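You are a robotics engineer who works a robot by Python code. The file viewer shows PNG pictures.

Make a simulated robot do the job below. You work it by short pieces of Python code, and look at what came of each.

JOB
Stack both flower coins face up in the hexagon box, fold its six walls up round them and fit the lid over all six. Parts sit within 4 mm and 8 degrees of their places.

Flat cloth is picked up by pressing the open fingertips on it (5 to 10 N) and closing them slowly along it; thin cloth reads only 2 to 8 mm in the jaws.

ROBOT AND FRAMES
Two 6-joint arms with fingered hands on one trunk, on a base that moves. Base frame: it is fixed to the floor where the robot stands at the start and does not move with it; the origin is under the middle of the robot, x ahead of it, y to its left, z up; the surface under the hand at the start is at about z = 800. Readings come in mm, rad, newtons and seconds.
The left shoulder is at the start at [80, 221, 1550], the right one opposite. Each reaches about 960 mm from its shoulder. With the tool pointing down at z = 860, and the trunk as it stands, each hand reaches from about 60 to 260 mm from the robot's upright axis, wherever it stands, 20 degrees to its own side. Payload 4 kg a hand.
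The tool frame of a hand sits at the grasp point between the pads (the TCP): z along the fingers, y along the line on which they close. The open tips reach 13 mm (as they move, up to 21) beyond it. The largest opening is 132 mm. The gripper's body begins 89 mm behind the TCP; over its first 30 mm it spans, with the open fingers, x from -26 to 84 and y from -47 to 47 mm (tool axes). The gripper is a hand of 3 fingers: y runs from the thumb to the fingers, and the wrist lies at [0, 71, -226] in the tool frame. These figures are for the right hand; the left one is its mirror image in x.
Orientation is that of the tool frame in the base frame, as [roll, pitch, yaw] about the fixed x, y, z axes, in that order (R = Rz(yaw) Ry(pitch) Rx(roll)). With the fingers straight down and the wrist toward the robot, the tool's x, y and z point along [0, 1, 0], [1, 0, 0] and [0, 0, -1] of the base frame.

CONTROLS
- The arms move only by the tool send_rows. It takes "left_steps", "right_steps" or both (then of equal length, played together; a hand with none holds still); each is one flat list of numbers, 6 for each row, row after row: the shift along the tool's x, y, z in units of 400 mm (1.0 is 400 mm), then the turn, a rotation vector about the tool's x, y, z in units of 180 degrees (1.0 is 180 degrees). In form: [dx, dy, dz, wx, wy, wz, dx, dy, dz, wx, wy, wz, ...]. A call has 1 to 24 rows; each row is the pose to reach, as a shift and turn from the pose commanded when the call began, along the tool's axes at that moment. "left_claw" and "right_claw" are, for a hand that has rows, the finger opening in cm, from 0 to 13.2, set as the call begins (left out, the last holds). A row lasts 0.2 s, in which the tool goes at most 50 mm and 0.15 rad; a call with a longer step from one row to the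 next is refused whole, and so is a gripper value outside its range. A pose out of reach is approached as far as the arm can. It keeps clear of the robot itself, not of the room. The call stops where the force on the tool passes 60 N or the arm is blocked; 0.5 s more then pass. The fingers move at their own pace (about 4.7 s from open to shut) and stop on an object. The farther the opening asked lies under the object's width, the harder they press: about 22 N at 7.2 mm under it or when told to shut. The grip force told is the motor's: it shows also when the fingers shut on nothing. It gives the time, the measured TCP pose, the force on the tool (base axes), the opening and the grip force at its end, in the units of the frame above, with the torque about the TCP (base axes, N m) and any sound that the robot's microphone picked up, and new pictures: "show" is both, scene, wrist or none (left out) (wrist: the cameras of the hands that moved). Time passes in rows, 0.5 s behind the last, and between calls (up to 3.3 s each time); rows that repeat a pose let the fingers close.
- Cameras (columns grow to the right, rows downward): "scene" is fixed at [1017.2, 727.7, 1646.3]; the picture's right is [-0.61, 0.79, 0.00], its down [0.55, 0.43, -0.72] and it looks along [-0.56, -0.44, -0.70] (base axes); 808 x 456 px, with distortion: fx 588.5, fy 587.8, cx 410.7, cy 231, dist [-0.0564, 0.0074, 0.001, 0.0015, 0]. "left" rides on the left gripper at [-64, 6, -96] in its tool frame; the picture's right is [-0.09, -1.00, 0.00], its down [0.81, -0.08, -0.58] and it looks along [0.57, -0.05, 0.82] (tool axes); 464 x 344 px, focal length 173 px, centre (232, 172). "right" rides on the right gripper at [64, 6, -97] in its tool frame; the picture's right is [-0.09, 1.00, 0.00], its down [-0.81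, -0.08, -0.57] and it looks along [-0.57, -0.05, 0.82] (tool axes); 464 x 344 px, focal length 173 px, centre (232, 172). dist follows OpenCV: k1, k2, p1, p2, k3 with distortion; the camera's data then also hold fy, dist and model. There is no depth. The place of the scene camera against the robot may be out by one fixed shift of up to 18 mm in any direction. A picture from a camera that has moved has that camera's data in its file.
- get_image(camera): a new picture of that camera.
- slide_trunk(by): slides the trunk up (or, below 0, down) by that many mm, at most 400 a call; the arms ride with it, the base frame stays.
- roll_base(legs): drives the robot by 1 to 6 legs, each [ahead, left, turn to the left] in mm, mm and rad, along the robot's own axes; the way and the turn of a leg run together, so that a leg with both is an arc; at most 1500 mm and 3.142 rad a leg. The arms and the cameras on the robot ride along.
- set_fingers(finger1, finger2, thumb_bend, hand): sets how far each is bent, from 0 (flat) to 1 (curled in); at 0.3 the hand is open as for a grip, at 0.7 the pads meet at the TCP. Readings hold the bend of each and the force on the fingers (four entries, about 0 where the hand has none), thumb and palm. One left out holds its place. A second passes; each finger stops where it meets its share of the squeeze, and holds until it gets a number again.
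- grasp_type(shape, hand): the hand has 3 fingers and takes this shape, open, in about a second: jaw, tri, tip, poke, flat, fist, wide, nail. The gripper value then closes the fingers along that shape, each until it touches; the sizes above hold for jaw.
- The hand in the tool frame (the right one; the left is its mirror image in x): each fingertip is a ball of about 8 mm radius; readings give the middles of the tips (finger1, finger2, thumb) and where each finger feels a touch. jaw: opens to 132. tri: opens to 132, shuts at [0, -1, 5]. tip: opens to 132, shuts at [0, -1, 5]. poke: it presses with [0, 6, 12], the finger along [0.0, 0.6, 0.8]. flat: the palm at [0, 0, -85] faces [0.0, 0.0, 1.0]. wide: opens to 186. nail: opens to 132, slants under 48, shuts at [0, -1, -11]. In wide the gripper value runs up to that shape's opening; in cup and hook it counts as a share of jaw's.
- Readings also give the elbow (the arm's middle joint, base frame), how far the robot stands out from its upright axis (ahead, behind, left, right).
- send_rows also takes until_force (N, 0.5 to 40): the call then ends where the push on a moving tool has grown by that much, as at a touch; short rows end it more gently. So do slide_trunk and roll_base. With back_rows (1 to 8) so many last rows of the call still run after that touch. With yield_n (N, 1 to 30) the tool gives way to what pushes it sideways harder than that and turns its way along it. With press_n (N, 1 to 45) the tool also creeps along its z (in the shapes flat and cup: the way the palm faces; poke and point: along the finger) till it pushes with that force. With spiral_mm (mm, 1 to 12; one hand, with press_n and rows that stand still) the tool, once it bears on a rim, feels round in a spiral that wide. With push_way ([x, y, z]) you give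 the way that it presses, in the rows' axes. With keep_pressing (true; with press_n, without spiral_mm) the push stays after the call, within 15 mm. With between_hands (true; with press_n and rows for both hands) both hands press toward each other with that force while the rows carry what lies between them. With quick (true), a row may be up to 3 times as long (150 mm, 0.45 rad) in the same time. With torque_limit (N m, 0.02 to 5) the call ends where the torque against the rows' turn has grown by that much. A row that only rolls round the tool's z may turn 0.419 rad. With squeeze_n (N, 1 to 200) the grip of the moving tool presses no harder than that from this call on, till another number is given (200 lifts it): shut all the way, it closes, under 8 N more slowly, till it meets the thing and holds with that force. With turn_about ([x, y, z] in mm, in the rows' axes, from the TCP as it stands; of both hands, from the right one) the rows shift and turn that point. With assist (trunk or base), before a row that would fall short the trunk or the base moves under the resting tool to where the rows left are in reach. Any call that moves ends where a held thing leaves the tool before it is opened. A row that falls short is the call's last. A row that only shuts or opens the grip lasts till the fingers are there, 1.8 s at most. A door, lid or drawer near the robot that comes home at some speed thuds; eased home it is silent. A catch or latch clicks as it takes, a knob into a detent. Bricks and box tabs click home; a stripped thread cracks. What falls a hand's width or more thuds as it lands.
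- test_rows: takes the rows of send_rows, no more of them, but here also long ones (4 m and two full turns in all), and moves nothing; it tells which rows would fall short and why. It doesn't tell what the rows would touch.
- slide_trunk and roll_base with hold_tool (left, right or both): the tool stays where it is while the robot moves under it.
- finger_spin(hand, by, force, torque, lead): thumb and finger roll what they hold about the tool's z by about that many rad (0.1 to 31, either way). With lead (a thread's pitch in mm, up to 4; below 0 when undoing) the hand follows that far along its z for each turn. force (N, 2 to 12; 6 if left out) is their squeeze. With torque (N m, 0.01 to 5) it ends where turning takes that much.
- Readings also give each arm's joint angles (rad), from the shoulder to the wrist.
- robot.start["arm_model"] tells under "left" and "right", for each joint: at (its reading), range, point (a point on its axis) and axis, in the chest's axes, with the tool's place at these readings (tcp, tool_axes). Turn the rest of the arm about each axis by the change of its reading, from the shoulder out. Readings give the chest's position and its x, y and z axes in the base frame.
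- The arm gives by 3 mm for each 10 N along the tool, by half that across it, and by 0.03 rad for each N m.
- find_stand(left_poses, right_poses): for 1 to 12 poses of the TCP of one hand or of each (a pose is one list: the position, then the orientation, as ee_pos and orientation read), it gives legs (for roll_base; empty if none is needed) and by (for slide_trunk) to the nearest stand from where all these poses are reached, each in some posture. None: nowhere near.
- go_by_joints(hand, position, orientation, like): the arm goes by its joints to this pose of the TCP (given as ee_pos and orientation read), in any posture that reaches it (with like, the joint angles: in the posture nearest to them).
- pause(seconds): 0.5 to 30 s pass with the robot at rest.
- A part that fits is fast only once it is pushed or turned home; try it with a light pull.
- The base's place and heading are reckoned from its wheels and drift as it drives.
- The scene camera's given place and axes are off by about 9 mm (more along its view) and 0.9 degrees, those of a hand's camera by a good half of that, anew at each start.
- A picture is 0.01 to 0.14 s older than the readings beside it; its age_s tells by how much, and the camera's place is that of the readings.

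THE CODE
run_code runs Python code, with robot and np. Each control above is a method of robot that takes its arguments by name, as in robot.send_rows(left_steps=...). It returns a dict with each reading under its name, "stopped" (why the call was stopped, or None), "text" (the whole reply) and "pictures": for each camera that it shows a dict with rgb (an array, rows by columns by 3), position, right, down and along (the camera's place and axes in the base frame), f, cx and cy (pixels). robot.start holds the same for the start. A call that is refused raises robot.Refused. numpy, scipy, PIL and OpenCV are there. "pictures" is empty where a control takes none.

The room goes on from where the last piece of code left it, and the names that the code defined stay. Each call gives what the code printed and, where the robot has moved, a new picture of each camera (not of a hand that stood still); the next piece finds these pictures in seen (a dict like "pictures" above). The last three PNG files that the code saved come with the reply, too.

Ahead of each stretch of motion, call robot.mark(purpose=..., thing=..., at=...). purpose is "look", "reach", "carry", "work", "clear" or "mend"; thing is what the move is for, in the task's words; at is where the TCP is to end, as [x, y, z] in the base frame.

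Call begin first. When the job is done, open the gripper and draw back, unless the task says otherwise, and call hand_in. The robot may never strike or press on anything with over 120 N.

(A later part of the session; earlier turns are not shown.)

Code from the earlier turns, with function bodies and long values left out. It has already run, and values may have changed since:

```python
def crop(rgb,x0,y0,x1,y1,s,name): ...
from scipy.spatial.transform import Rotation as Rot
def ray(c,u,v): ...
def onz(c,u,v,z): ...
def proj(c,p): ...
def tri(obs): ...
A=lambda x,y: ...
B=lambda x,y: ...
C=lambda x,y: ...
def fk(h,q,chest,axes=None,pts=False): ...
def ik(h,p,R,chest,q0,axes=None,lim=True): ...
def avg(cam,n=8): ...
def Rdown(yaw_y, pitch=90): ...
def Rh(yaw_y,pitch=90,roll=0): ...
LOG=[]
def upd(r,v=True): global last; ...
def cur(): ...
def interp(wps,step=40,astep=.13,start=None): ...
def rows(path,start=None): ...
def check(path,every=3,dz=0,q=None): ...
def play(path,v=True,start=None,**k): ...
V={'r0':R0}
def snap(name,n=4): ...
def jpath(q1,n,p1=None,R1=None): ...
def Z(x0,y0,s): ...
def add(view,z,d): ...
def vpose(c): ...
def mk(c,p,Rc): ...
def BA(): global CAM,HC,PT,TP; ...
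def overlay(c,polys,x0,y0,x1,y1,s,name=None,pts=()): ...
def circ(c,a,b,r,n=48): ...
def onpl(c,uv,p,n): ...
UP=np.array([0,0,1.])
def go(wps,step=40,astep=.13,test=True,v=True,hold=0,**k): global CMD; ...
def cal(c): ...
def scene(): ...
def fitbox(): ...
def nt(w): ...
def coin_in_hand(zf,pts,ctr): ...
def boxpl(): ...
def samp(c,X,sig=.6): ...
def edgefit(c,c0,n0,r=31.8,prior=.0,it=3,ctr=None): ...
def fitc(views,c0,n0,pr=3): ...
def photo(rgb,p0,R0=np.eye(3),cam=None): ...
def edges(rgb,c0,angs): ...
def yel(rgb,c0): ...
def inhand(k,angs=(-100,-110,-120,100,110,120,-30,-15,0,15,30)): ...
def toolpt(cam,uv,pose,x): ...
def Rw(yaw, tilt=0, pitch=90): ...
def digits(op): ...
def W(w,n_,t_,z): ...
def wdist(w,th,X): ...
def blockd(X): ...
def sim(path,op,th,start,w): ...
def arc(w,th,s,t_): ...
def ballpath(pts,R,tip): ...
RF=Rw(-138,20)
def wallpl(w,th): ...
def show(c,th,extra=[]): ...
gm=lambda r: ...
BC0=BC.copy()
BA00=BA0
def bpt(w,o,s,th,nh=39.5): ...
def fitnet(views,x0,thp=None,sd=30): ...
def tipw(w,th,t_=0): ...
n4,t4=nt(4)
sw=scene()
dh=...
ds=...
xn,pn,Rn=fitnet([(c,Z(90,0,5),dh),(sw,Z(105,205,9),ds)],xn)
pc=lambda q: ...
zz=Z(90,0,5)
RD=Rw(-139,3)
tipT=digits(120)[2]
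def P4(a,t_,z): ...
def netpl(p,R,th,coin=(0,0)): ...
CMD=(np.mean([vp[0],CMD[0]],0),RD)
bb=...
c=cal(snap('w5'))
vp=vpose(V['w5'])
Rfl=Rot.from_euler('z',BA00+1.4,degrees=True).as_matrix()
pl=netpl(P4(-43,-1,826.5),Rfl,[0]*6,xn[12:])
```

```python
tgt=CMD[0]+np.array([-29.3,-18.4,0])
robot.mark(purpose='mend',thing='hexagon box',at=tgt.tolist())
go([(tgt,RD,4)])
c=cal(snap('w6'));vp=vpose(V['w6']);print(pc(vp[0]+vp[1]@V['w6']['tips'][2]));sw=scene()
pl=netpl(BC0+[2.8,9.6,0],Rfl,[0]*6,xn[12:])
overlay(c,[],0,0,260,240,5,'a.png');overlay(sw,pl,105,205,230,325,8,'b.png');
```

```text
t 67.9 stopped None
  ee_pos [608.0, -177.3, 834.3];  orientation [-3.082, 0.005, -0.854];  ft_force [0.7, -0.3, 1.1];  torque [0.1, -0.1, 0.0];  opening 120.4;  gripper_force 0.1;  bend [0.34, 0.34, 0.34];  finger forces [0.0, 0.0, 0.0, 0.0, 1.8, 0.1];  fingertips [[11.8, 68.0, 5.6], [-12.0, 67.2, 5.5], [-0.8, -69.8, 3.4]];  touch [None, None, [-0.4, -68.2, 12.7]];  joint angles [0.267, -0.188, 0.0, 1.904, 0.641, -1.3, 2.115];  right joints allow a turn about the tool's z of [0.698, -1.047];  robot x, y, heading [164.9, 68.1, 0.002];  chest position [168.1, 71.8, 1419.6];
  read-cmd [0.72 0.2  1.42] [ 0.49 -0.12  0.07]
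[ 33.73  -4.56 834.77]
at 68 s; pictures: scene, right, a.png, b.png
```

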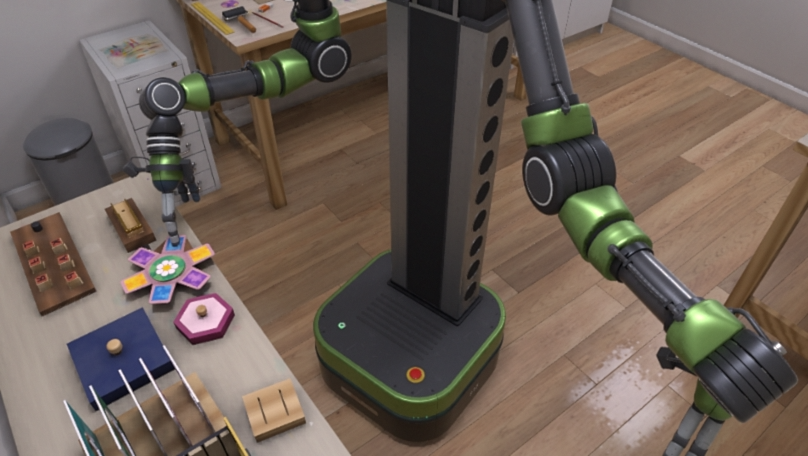

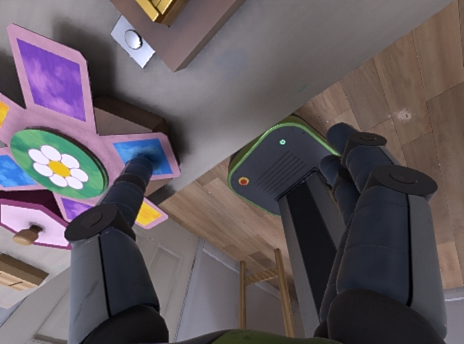

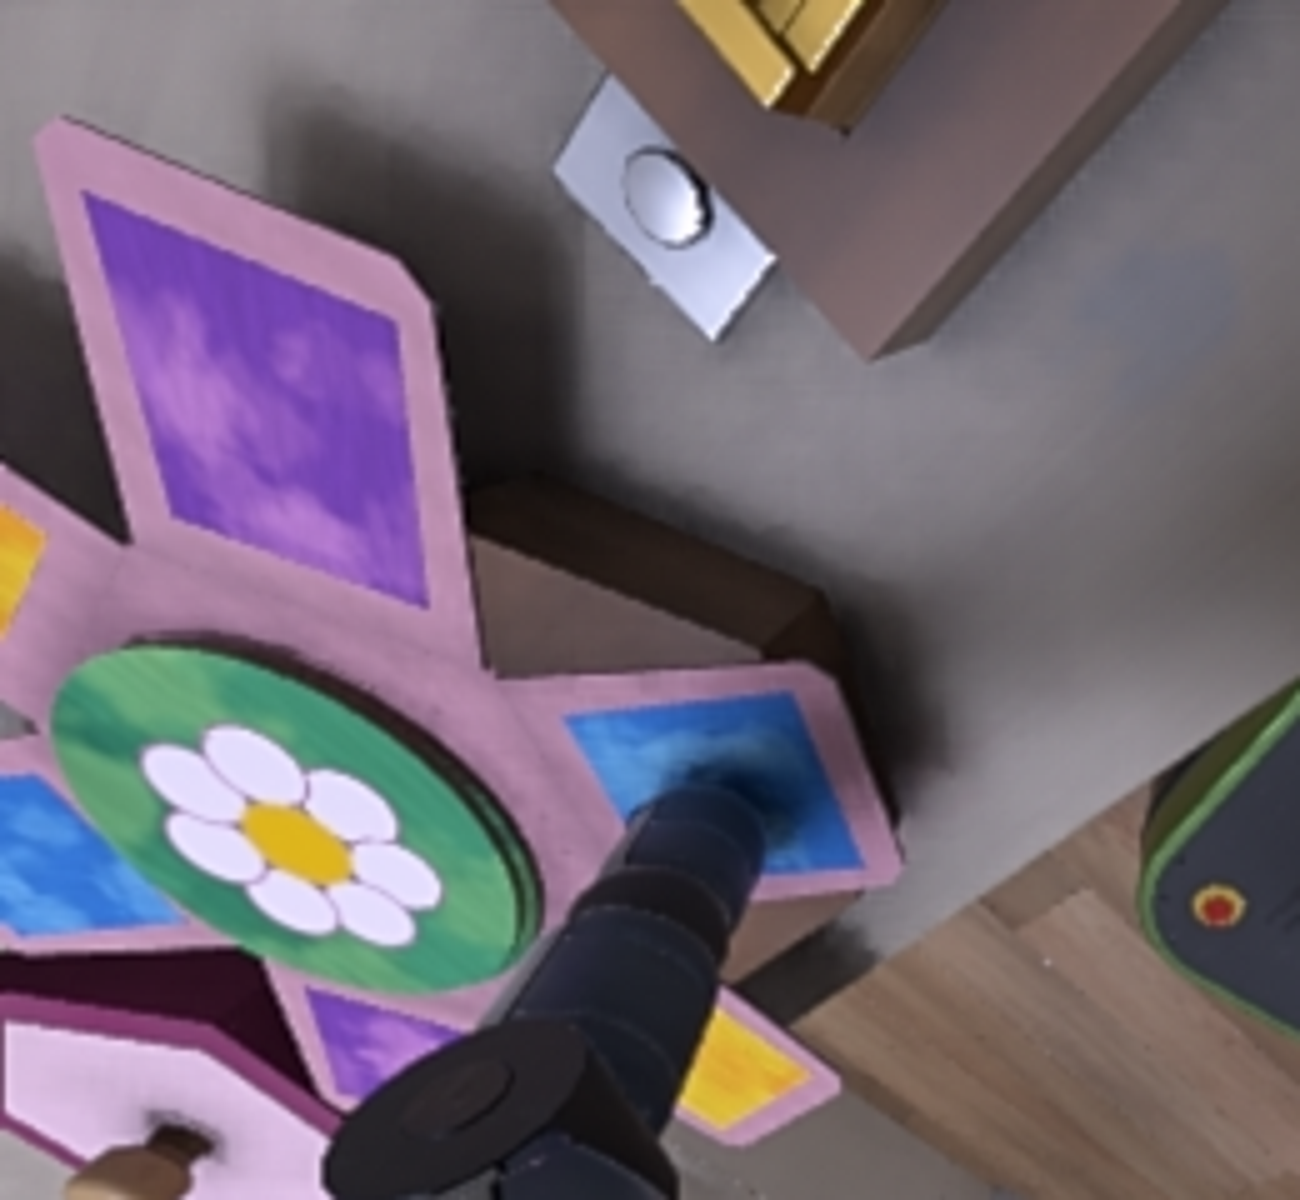

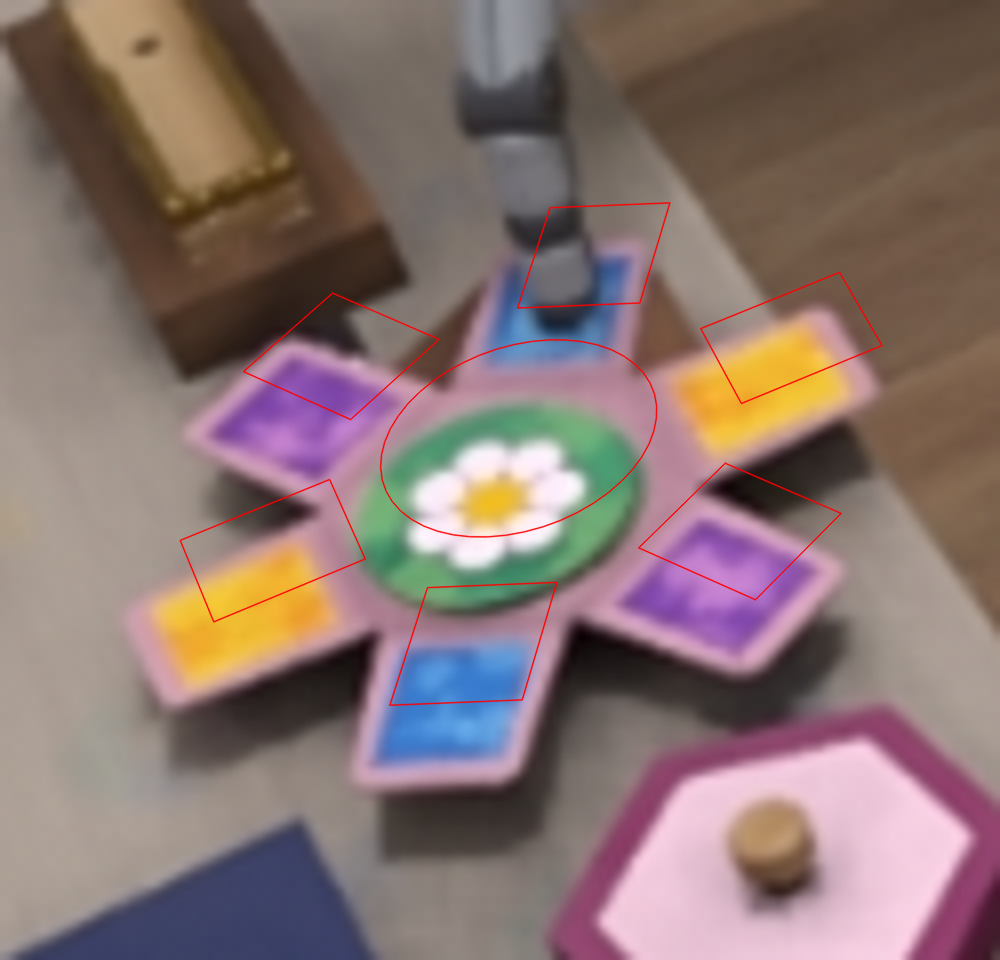

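```python
dh={(5,1,1):(82,190),(5,1,-1):(398,322),(5,0,1):(171,518),(5,0,-1):(430,609),(0,0,-1):(48,535),(4,0,1):(566,716),(4,1,1):(793,690),(4,1,-1):(865,868),(1,0,-1):(38,773),(1,0,1):(187,924),(2,0,-1):(305,988),(3,1,1):(813,1081),(3,1,-1):(723,1132),'c':(297,843)}
ds={(0,1,-1):(148,612),(0,1,1):(187,691),(0,0,1):(340,622),(0,0,-1):(300,541),(1,1,-1):(368,769),(1,1,1):(505,757),(1,0,1):(535,641),(1,0,-1):(402,651),(3,1,1):(808,323),(3,1,-1):(856,394),(3,0,-1):(717,458),(3,0,1):(673,386),'c':(496,503)}
xn,pn,Rn=fitnet([(c,Z(0,0,5),dh),(sw,Z(105,205,8),ds)],np.r_[BC0+[20,18,0],np.zeros(11)])
print(pc(pn));zz=Z(0,0,5)
for p,z in[((764,655),825),((826,592),800.7),((537,470),800.7)]:
    q=onz(c,*zz(*p),z)-BC0;print('plinth',q)
zz=Z(0,0,4);c5=cal(V['w5'])
for p,z in[((775,487),800.7),((553,388),800.7)]:
    q=onz(c5,*zz(*p),z)-BC0;print('plinth before',q)
```

```text
centre [708.09 -92.33 826.45] shift [18.88 21.03 -0.05] tilt 0.6 toward 179.0 rot [-0.03 -0.64  3.44] walls [-0.37  2.29  2.48  2.55  1.28  0.17] coin [3.39 2.73] rms 0.27
[-27.96  -4.15 826.45]
plinth [-24.03 -46.48  -1.5 ]
plinth [-23.28 -46.43 -25.8 ]
plinth [ 19.24 -37.74 -25.8 ]
plinth before [-14.45 -39.69 -25.8 ]
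plinth before [ 27.61 -31.72 -25.8 ]
at 68 s; pictures: none, as the robot has not moved
```

```python
PLC=BC0+np.array([-8.6,-6.4,0])
BC=np.array([pn[0],pn[1],826.5]);BA0=BA00+np.degrees(xn[5])
CMD=(np.mean([vp[0]-UP*.8,CMD[0]],0),RD)
def bc(q,w=4): n,t=nt(w);return np.array([(q-BC)@n,(q-BC)@t,q[2]])
t0=bc(CMD[0]+RD@tipT);print(t0)
robot.mark(purpose='mend',thing='hexagon box',at=W(4,48,0,843).tolist())
go(ballpath([W(4,t0[0]-a,t0[1],z) for a,z in[(0,835),(.3,838),(1,842),(2,846),(3,849.5),(4,853),(6,860),(12,868)]],RD,tipT),v=False)
_,tF,tT=digits(47);RA=Rw(-137,12)
go([(W(4,103,0,866)-Rw(-137,7)@tF,Rw(-137,7),6),(W(4,99,0,853)-RA@tF,RA,4)],right_claw=4.7,squeeze_n=10)
c=cal(snap('w7'));vp=vpose(V['w7']);print([bc(vp[0]+vp[1]@t) for t in V['w7']['tips']]);sw=scene()
n_,t_=nt(4);Rt=Rot.from_rotvec(-t_*np.radians(16.3)).as_matrix();pv=W(4,2,0,825)
pl=netpl(pv+Rt@(BC-pv),Rt@Rot.from_euler('z',BA0,degrees=True).as_matrix(),[0,2,0,0,0,0],xn[12:])
overlay(c,pl,60,0,380,260,4,'a.png');overlay(sw,pl,105,205,230,325,8,'b.png');
```

```text
[ 62.43  -3.71 832.5 ]
  read-cmd [-0.38 -0.12  1.22] [0.22 0.18 0.01]
t 72.8 stopped None
  ee_pos [657.6, -138.7, 862.9];  orientation [-2.934, 0.002, -0.827];  ft_force [0.7, -0.4, 0.3];  torque [-0.02, 0.0, 0.0];  opening 46.7;  gripper_force 0.1;  bend [0.56, 0.56, 0.56];  finger forces [0.0, 0.0, 0.0, 0.1, 0.1, 0.1];  fingertips [[12.4, 31.0, 5.1], [-12.0, 30.5, 5.0], [0.1, -31.5, 3.9]];  joint angles [0.202, -0.127, 0.0, 1.892, 0.747, -1.234, 2.133];  right joints allow a turn about the tool's z of [0.698, -1.222];  robot x, y, heading [164.9, 68.1, 0.002];  chest position [168.4, 71.7, 1419.6];
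  read-cmd [ 0.24  1.14 -1.48] [ 0.01  0.16 -0.38]
[array([ 98.22,  11.85, 852.21]), array([ 97.58, -12.55, 852.44]), array([ 37.22,  -0.01, 866.27])]
at 73 s; pictures: scene, right, a.png, b.png
```

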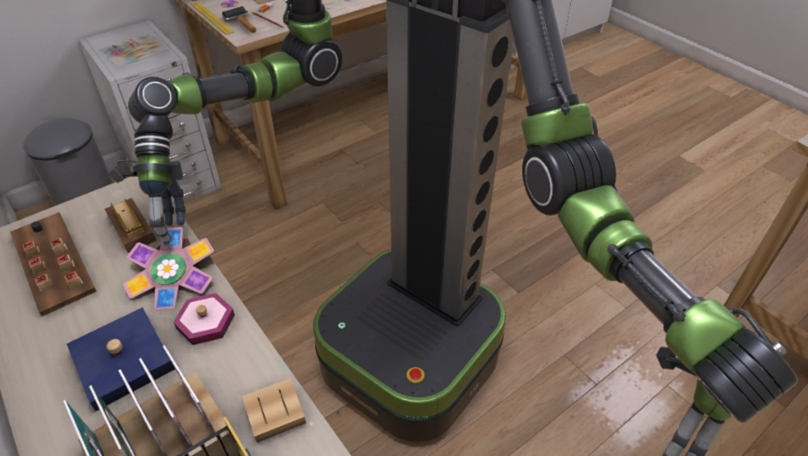

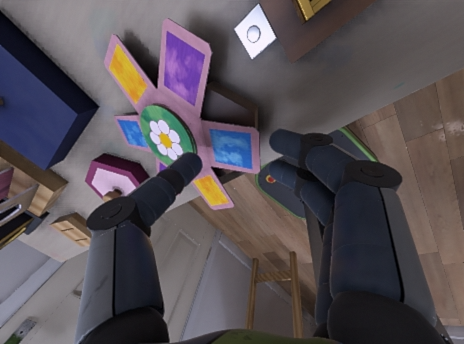

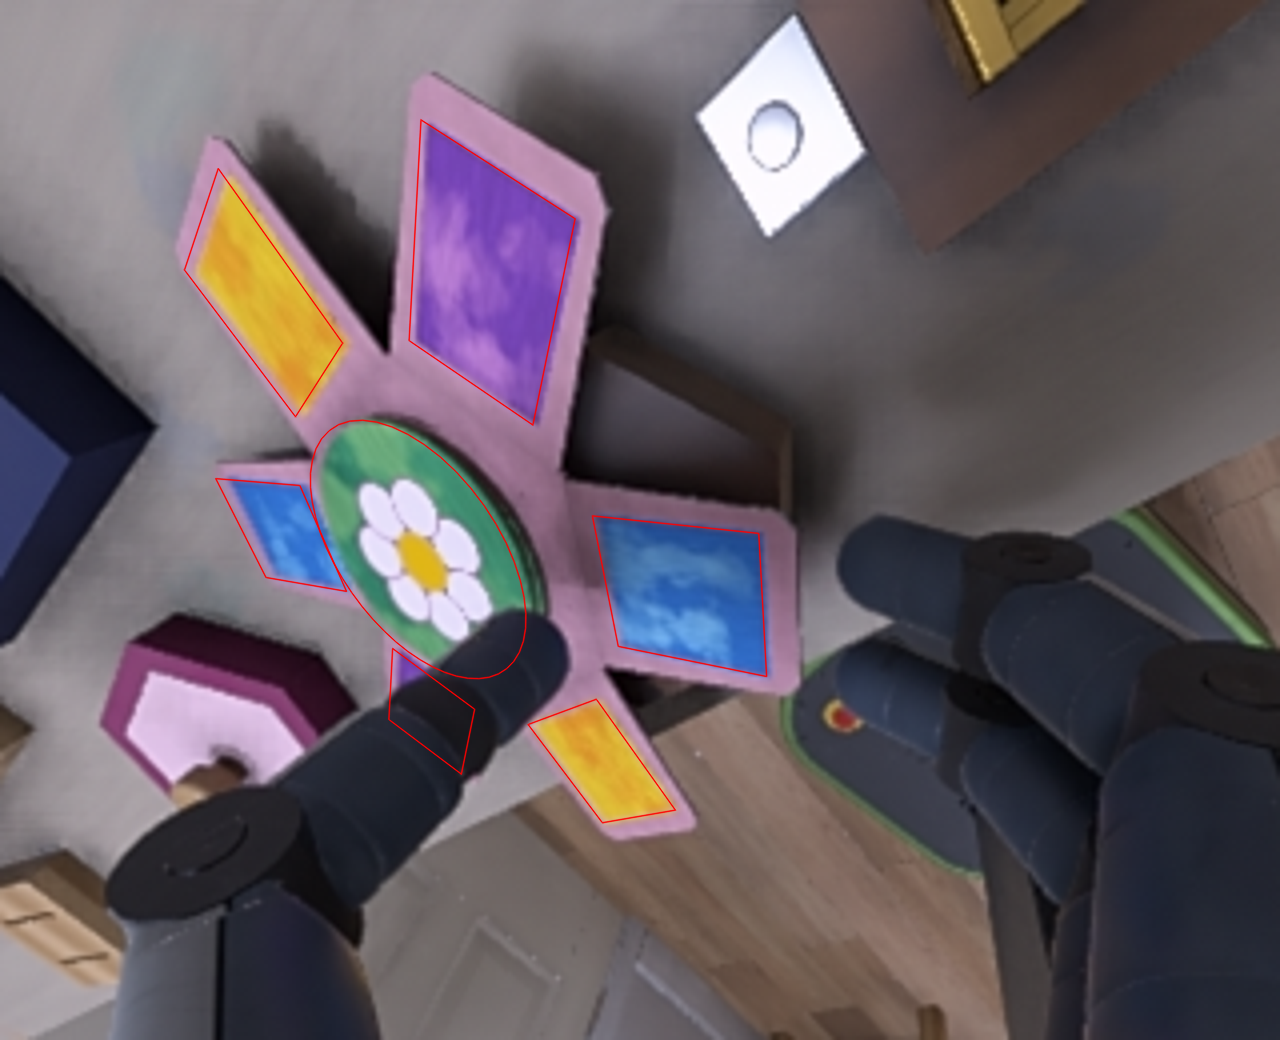

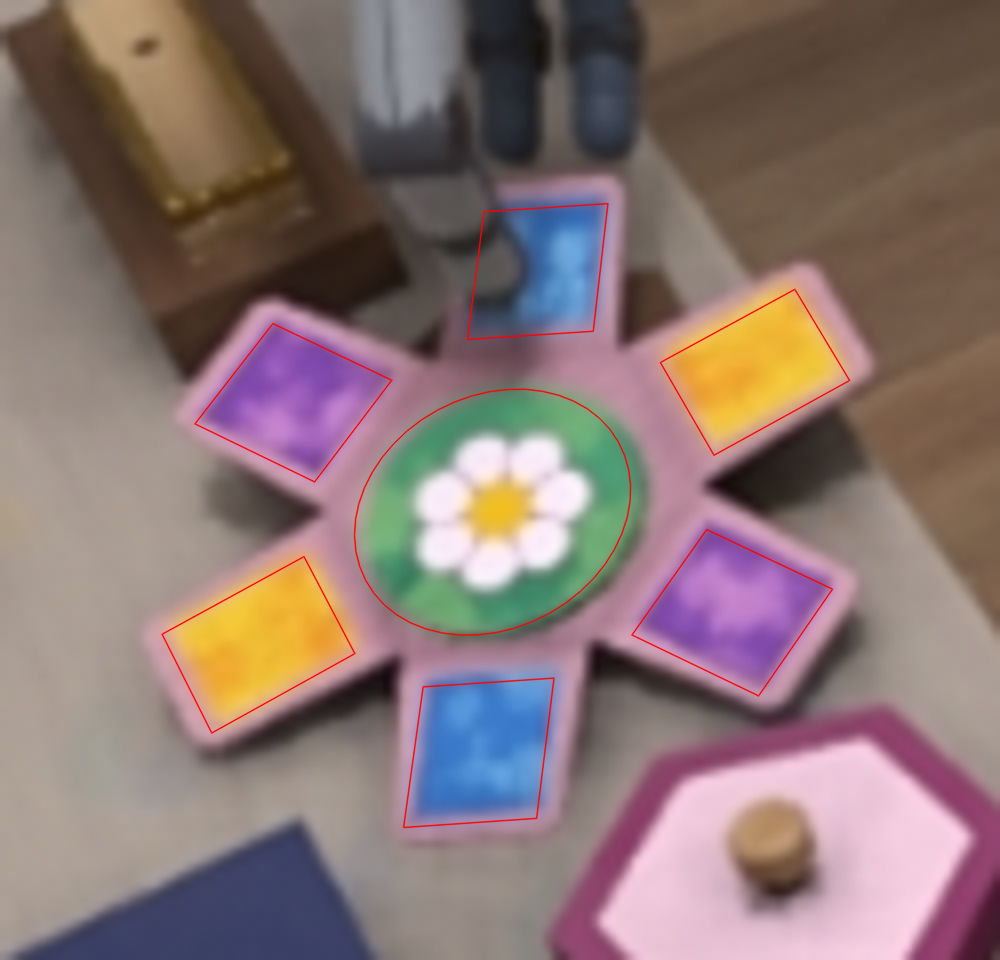

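```python
CMD=(np.mean([vp[0],CMD[0]],0),RA)
robot.mark(purpose='work',thing='first wall of the hexagon box',at=W(4,48,0,843).tolist())
wp=ballpath([W(4,a,0,z) for a,z in[(98,844),(93,838.5),(86.5,836.5),(80.5,835.5)]],RA,tF)
for a,z,ti in[(17,847,10),(17,845,8),(17.3,843,6),(17.6,841.5,4.5),(17.8,840.3,3.3),(17.8,839.3,2.3)]:
    R=Rw(-137,ti);wp.append((W(4,a,0,z)-R@tT,R))
go(wp)
c=cal(snap('w8'));vp=vpose(V['w8']);print([bc(vp[0]+vp[1]@t) for t in V['w8']['tips']]);sw=scene()
def Rb(): return Rot.from_euler('z',BA0,degrees=True).as_matrix()
pl=netpl(BC,Rb(),[0,2,0,0,27,0],xn[12:])
overlay(c,pl,60,0,380,260,4,'a.png');overlay(sw,pl,105,205,230,325,8,'b.png');
```

```text
t 75.2 stopped None
  ee_pos [670.2, -126.8, 845.2];  orientation [-3.095, 0.004, -0.826];  ft_force [0.7, -1.4, 2.7];  torque [0.1, -0.09, -0.01];  opening 47.1;  gripper_force 0.0;  bend [0.56, 0.56, 0.56];  finger forces [0.2, 0.1, 0.0, 0.0, 2.8, 0.1];  fingertips [[12.4, 31.0, 5.1], [-12.0, 30.5, 5.0], [0.1, -31.5, 3.9]];  touch [None, None, [1.2, -35.0, 14.1]];  joint angles [0.084, -0.037, 0.0, 1.787, 0.562, -1.25, 2.267];  right joints allow a turn about the tool's z of [0.524, -1.222];  robot x, y, heading [164.9, 68.1, 0.002];  chest position [168.2, 71.7, 1419.6];
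  read-cmd [-1.4  -0.4   2.99] [ 0.42 -0.12 -0.33]
[array([ 81.88,  11.68, 837.74]), array([ 81.22, -12.71, 837.96]), array([ 19.42,  -0.17, 841.87])]
at 75 s; pictures: scene, right, a.png, b.png
```

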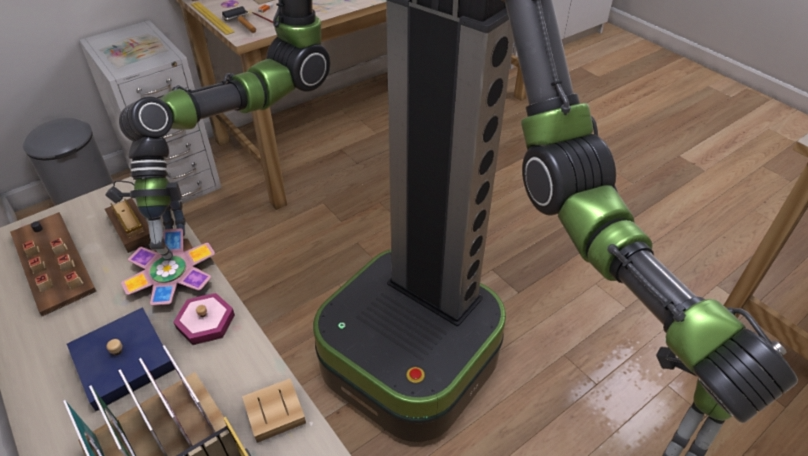

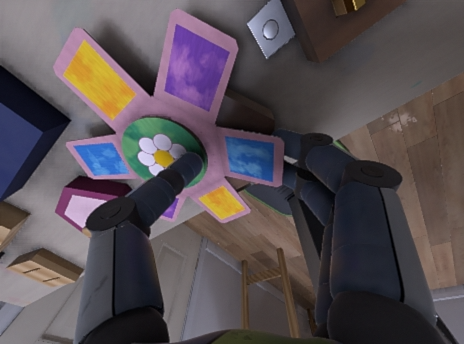

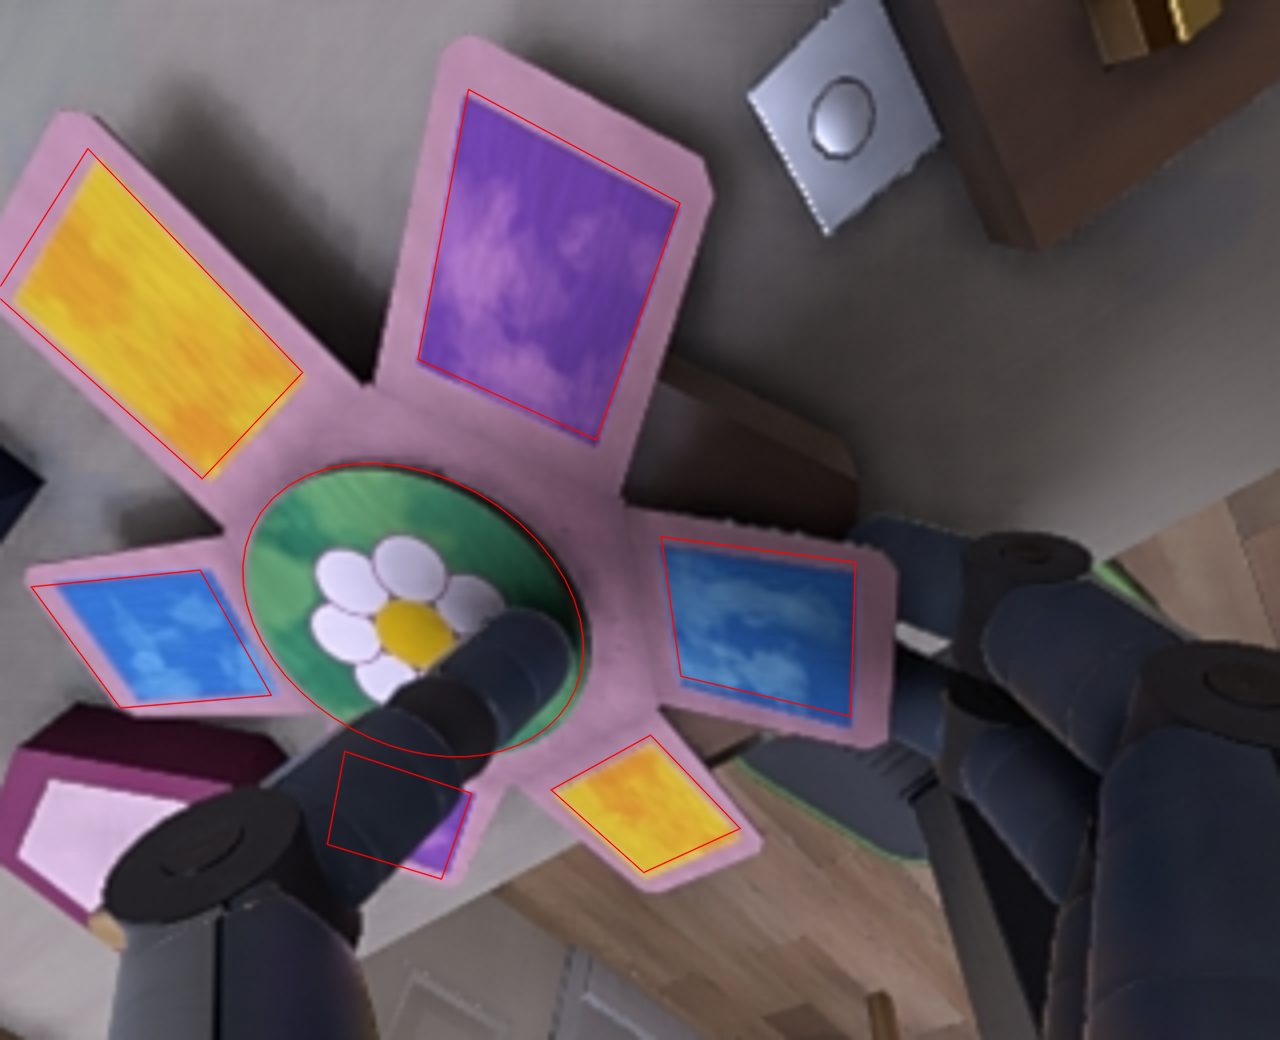

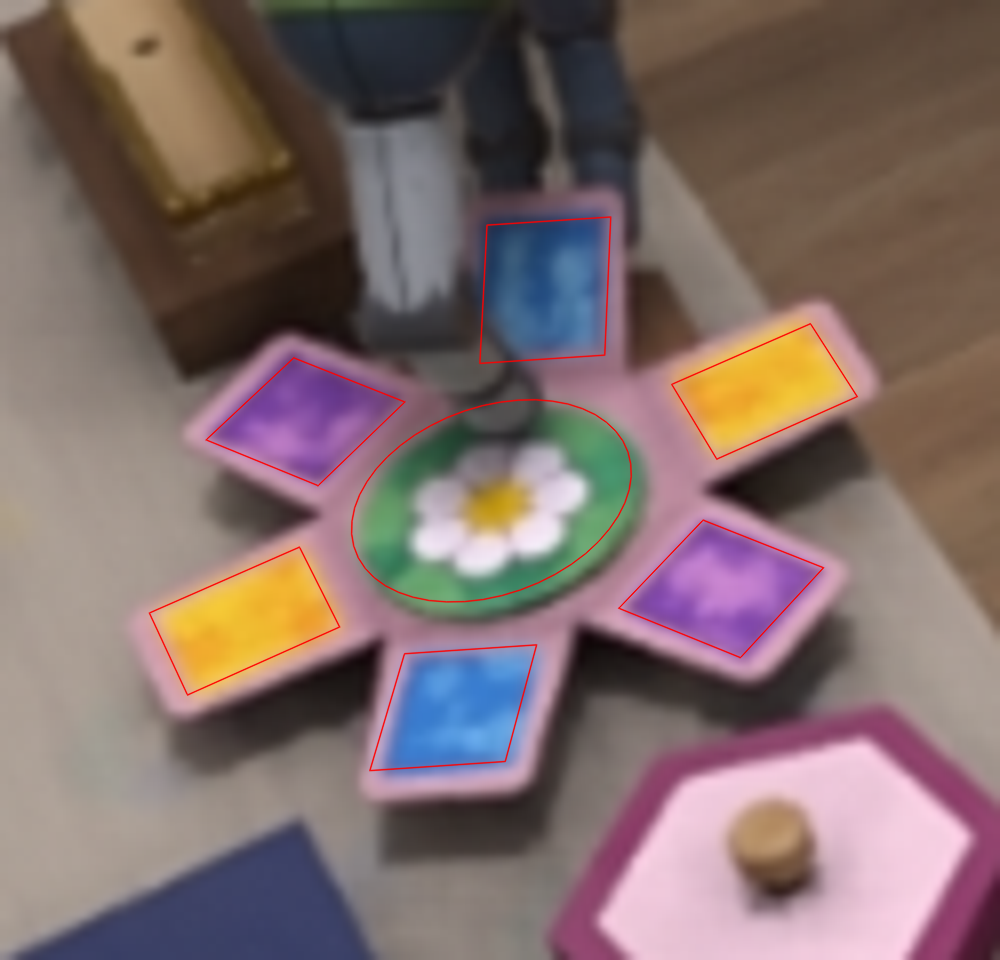

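```python
def pivot(tp,yaw,tilts,dz=0):
    pw=CMD[0]+CMD[1]@tp;return [(pw+UP*dz*(i+1)/len(tilts)-Rw(yaw,a)@tp,Rw(yaw,a)) for i,a in enumerate(tilts)]
go(pivot(np.array([0,-34.5,13]),-137,[-1.5,-5.5,-9.5,-13.5]))
upd(robot.set_fingers(finger1=.70,finger2=.70,hand='right'))
c=cal(snap('w9'));vp=vpose(V['w9']);print([bc(vp[0]+vp[1]@t) for t in V['w9']['tips']]);sw=scene()
pl=netpl(BC,Rb(),[0,2,0,0,74,0],xn[12:])
overlay(c,pl,60,0,380,260,4,'a.png');overlay(sw,pl,105,205,230,325,8,'b.png');
```

```text
t 76.6 stopped None
  ee_pos [675.1, -124.0, 852.8];  orientation [2.91, 0.0, -0.818];  ft_force [0.0, -0.4, 4.0];  torque [0.12, -0.07, -0.04];  opening 47.0;  gripper_force 0.1;  bend [0.56, 0.56, 0.56];  finger forces [0.1, 0.1, 0.0, 0.1, 3.7, 0.0];  fingertips [[12.4, 31.0, 5.1], [-12.0, 30.5, 5.0], [0.1, -33.1, 4.7]];  touch [None, None, [-2.2, -35.5, 14.8]];  joint angles [-0.038, 0.098, 0.0, 1.7, 0.304, -1.438, 2.44];  right joints allow a turn about the tool's z of [0.524, -1.047];  robot x, y, heading [164.9, 68.1, 0.002];  chest position [168.5, 71.9, 1419.7];
  read-cmd [ 0.23 -0.66  1.5 ] [ 0.16 -0.17  0.13]
t 78.0 stopped None
  ee_pos [675.0, -124.1, 853.0];  orientation [2.908, 0.0, -0.818];  ft_force [-0.7, -0.5, 3.1];  mean force [-0.14, -0.19, 3.58];  torque [0.09, -0.09, -0.02];  opening 38.2;  gripper_force 2.1;  bend [0.63, 0.63, 0.56];  finger forces [0.0, 0.2, 0.0, 0.0, 3.6, 0.0];  fingertips [[12.4, 18.7, 7.0], [-11.8, 18.8, 7.6], [0.1, -33.1, 4.7]];  touch [None, None, [-2.1, -35.7, 13.7]];  joint angles [-0.038, 0.099, 0.0, 1.7, 0.302, -1.44, 2.44];  robot x, y, heading [164.9, 68.1, 0.002];  chest position [168.2, 71.6, 1419.7];
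[array([ 65.54,  12.63, 850.97]), array([ 65.78, -11.57, 850.41]), array([ 14.62,   0.32, 841.24])]
at 78 s; pictures: scene, right, a.png, b.png
```

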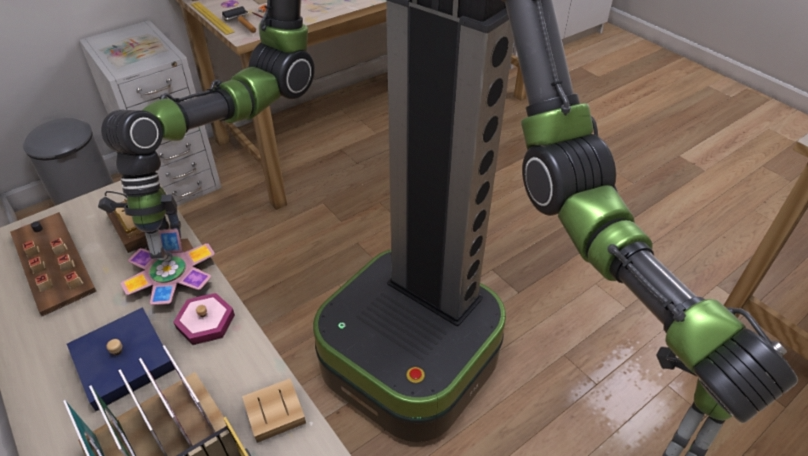

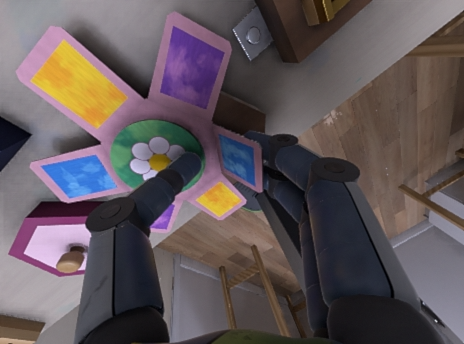

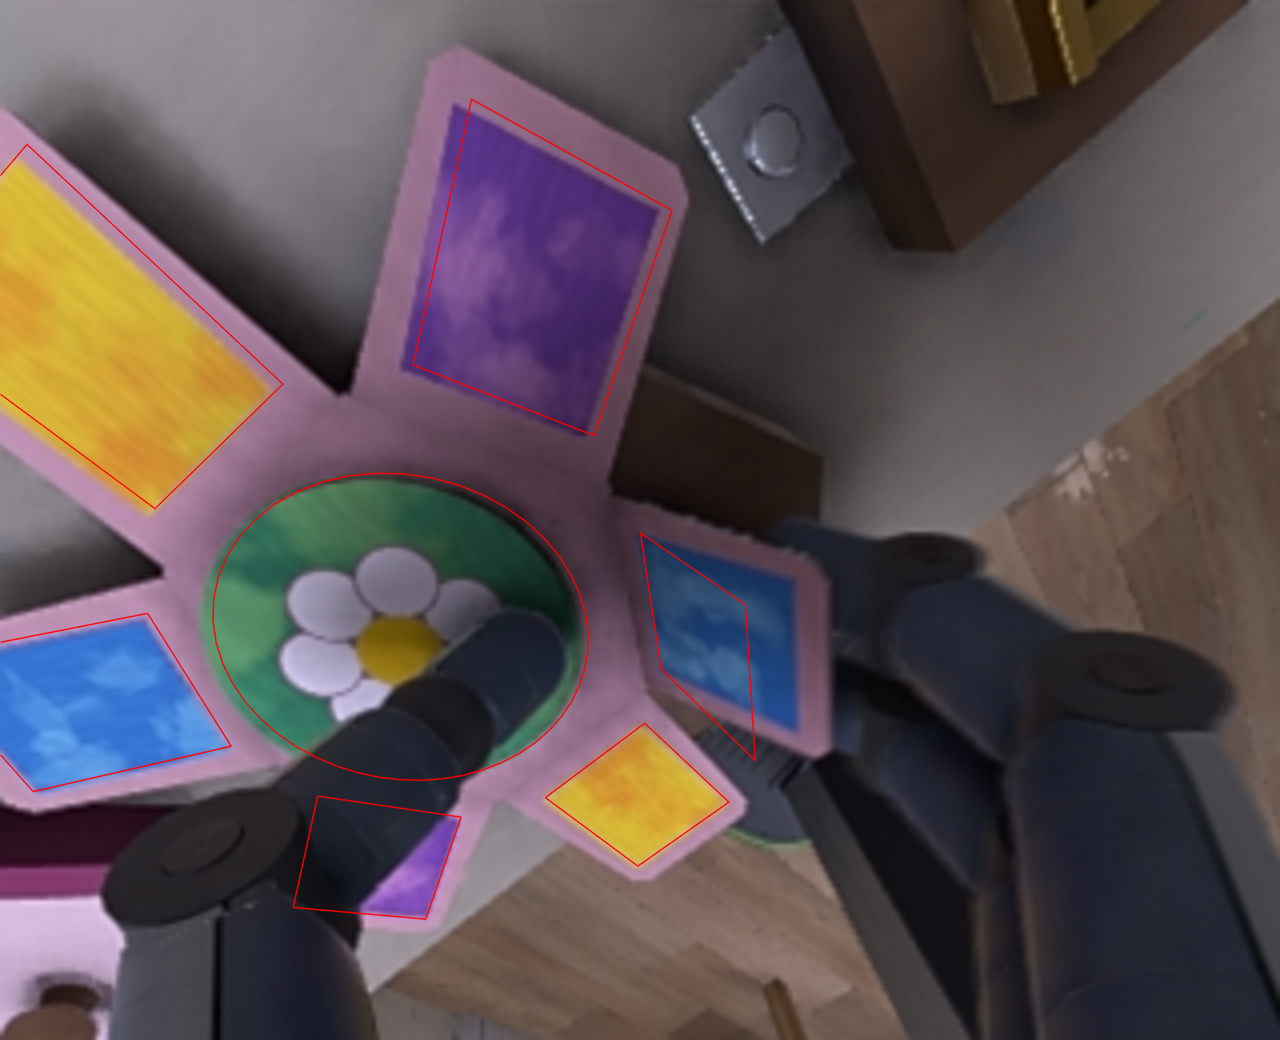

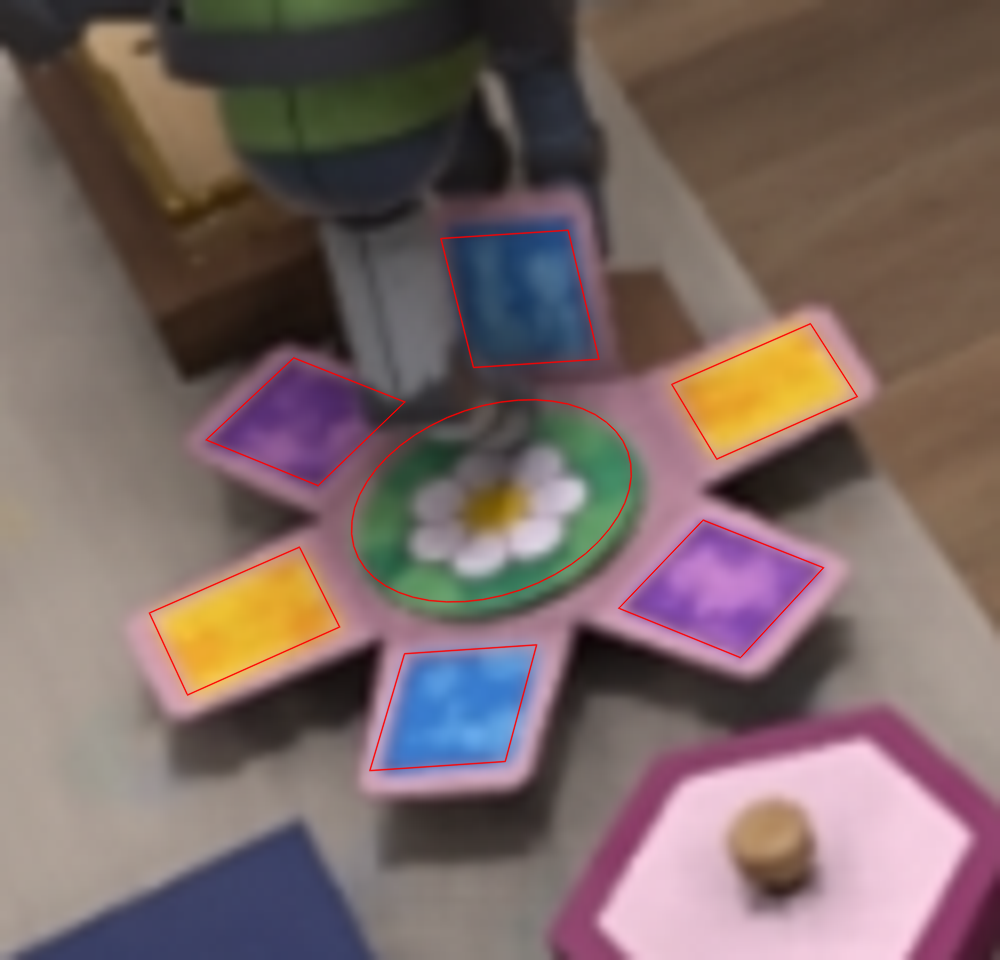

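```python
print(LOG[-1]['text'])
t=robot.test_rows(right_steps=[0]*6);print(t['text'])
import re
tp_=np.array(eval(re.search(r'\[\[.*\]\]',t['text']).group(0)));print([bc(q) for q in tp_])
c=cal(snap('w10'));overlay(c,[],60,0,380,260,4,'a.png');
```

```text
time: 78.0
left_ee_pos: [472.6, 789.8, 886.6]
left_orientation: [-3.139, 0.002, 1.567]
left_ft_force: [1.5, -0.4, -0.1]
left_mean force: [0.09, 0.04, -0.01]
left_torque: [0.0, 0.03, -0.04]
left_opening: 132.1
left_gripper_force: 0.1
left_shape: jaw
left_bend: [0.3, 0.3, 0.3]
left_finger forces: [0.1, 0.0, 0.0, 0.0, 0.0, 0.1]
left_fingertips: [[-11.9, 74.2, 4.9], [11.7, 73.9, 5.3], [-0.7, -74.8, 3.7]]
left_joint angles: [1.038, 0.572, 0.0, 1.077, -0.644, -1.967, -1.197]
left_elbow: [363.4, 490.0, 1124.9]
right_ee_pos: [675.0, -124.1, 853.0]
right_orientation: [2.908, 0.0, -0.818]
right_ft_force: [-0.7, -0.5, 3.1]
right_mean force: [-0.14, -0.19, 3.58]
right_torque: [0.09, -0.09, -0.02]
right_opening: 38.2
right_gripper_force: 2.1
right_shape: fingers
right_bend: [0.63, 0.63, 0.56]
right_finger forces: [0.0, 0.2, 0.0, 0.0, 3.6, 0.0]
right_fingertips: [[12.4, 18.7, 7.0], [-11.8, 18.8, 7.6], [0.1, -33.1, 4.7]]
right_touch: [-, -, [-2.1, -35.7, 13.7]]
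right_joint angles: [-0.038, 0.099, 0.0, 1.7, 0.302, -1.44, 2.44]
right_elbow: [318.8, -149.4, 1051.8]
trunk travel left (down, up): [-673.0, 167.0]
robot x, y, heading: [164.9, 68.1, 0.002]
stands out: [594.0, 290.0, 773.0, 293.0]
chest position: [168.2, 71.6, 1419.7]
chest axes: [[1.0, -0.0037, -0.0017], [0.0037, 1.0, -0.0015], [0.0017, 0.0014, 1.0]]
every row is in reach
right fingertips at the last pose, as now bent (base frame): [[675.0, -140.0, 850.0], [659.0, -122.0, 849.0], [697.0, -103.0, 841.0]]
[array([ 56.73,  12.21, 850.  ]), array([ 56.12, -11.86, 849.  ]), array([ 15.39,   0.22, 841.  ])]
at 79 s; pictures: scene, right, a.png
```

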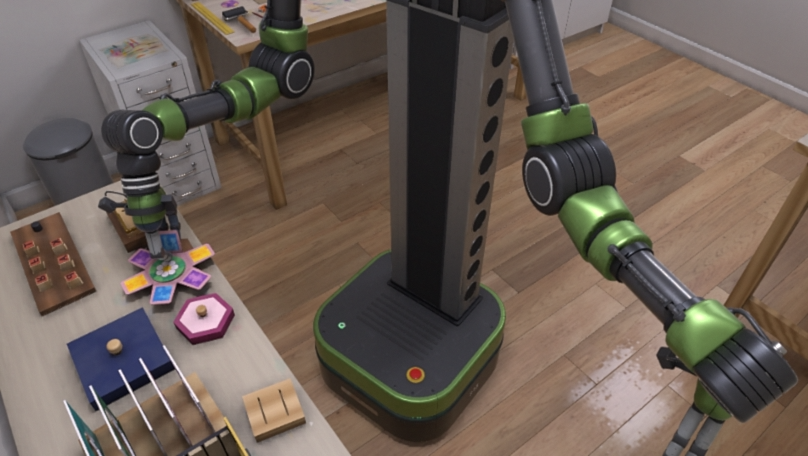

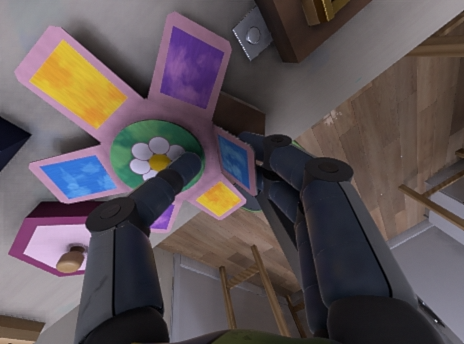

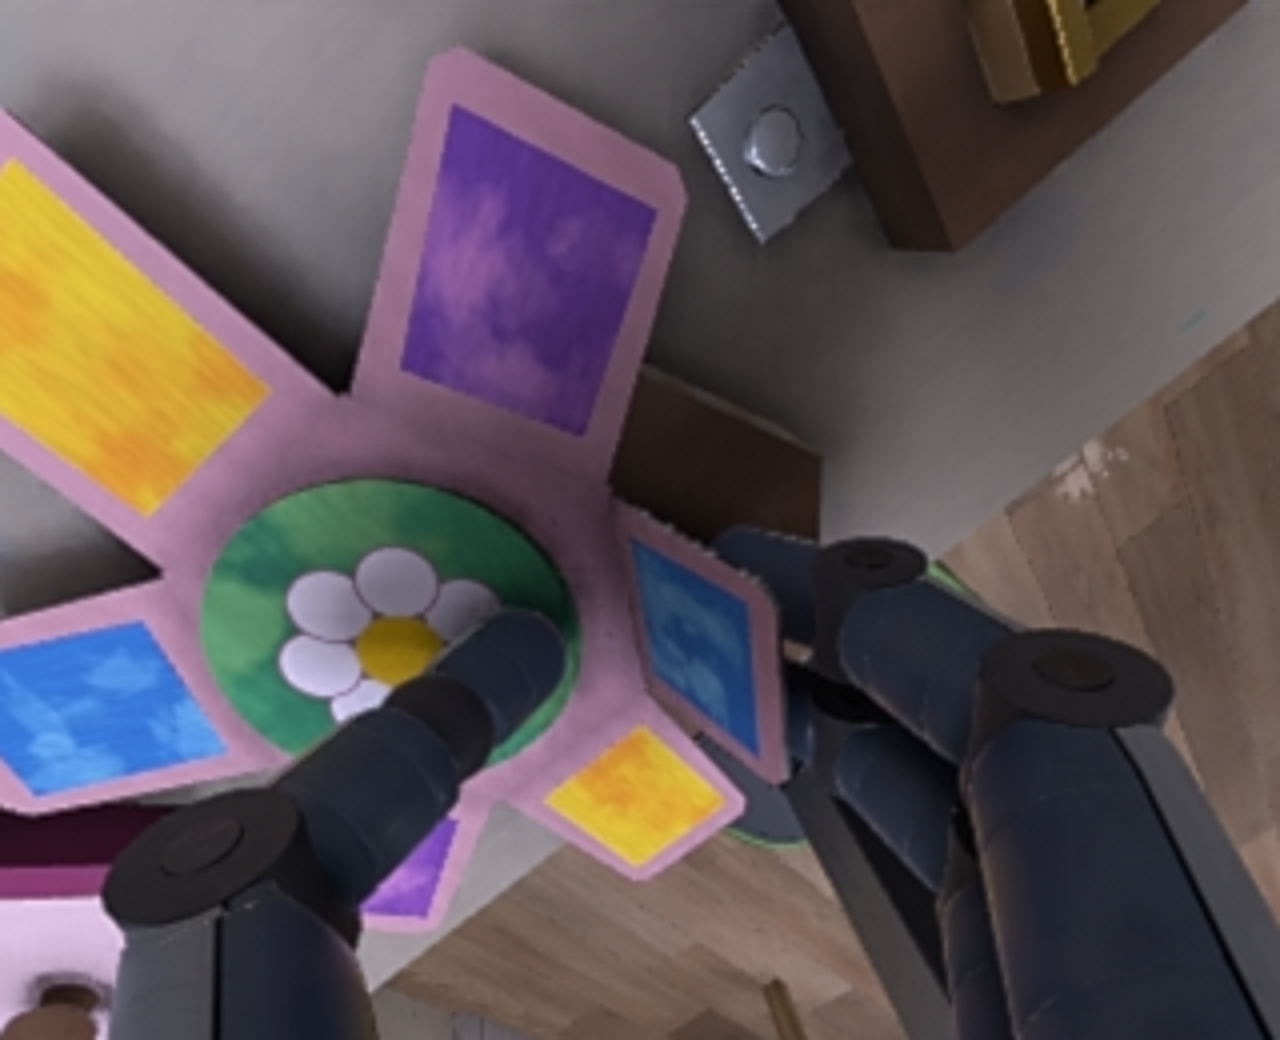

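```python
z4=Z(60,0,4)
dh={(5,1,1):(453,104),(5,1,-1):(658,211),(5,0,1):(401,369),(5,0,-1):(582,436),(0,1,-1):(14,158),(0,0,-1):(271,392),(0,0,1):(146,517),(1,0,-1):(142,621),(1,0,1):(225,751),(1,1,1):(35,797),(2,0,1):(457,820),(2,1,1):(426,918),(3,0,1):(639,727),(3,0,-1):(541,802),(3,1,1):(725,802),(3,1,-1):(636,867),(4,0,1):(630,537),(4,0,-1):(653,673),(4,1,1):(751,604),(4,1,-1):(759,757),'c':(397,650)}
x0=xn.copy();x0[6:12]=[0,2,0,0,72,0]
xn,pn,Rn=fitnet([(c,z4,dh)],x0,sd=np.array([1,1,1,1,30,1]));print(bc(pn))
upd(robot.set_fingers(finger1=.765,finger2=.765,hand='right'))
c=cal(snap('w11'));vp=vpose(V['w11']);print([bc(vp[0]+vp[1]@t) for t in V['w11']['tips']]);sw=scene()
pl=netpl(pn,Rn,[0,2,0,0,90,0],xn[12:])
overlay(c,pl,130,80,300,230,7,'a.png');overlay(sw,pl,105,205,230,325,8,'b.png');
```

```text
centre [708.72 -90.7  826.4 ] shift [19.52 22.66 -0.1 ] tilt 0.6 toward 49.0 rot [-0.47  0.44  4.15] walls [-0.31  2.   -0.27 -0.17 69.72 -0.01] coin [4.75 3.61] rms 0.33
[ -1.58  -0.76 826.4 ]
t 80.2 stopped None
  ee_pos [675.0, -124.1, 853.0];  orientation [2.908, 0.0, -0.818];  ft_force [0.5, -0.2, 3.1];  mean force [-0.41, -0.03, 3.31];  torque [0.08, -0.06, -0.01];  opening 18.9;  gripper_force 1.9;  bend [0.75, 0.75, 0.56];  finger forces [0.1, 0.2, 0.1, 0.0, 3.8, 0.0];  fingertips [[12.3, -2.5, -2.7], [-12.4, -0.4, -0.2], [0.1, -33.1, 4.7]];  touch [None, None, [-2.1, -36.0, 14.2]];  joint angles [-0.038, 0.099, 0.0, 1.7, 0.302, -1.44, 2.44];  robot x, y, heading [164.9, 68.1, 0.002];  chest position [168.2, 71.6, 1419.7];
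[array([ 42.63,  12.56, 855.51]), array([ 45.26, -12.14, 853.56]), array([ 14.57,   0.36, 841.24])]
at 80 s; pictures: scene, right, a.png, b.png
```

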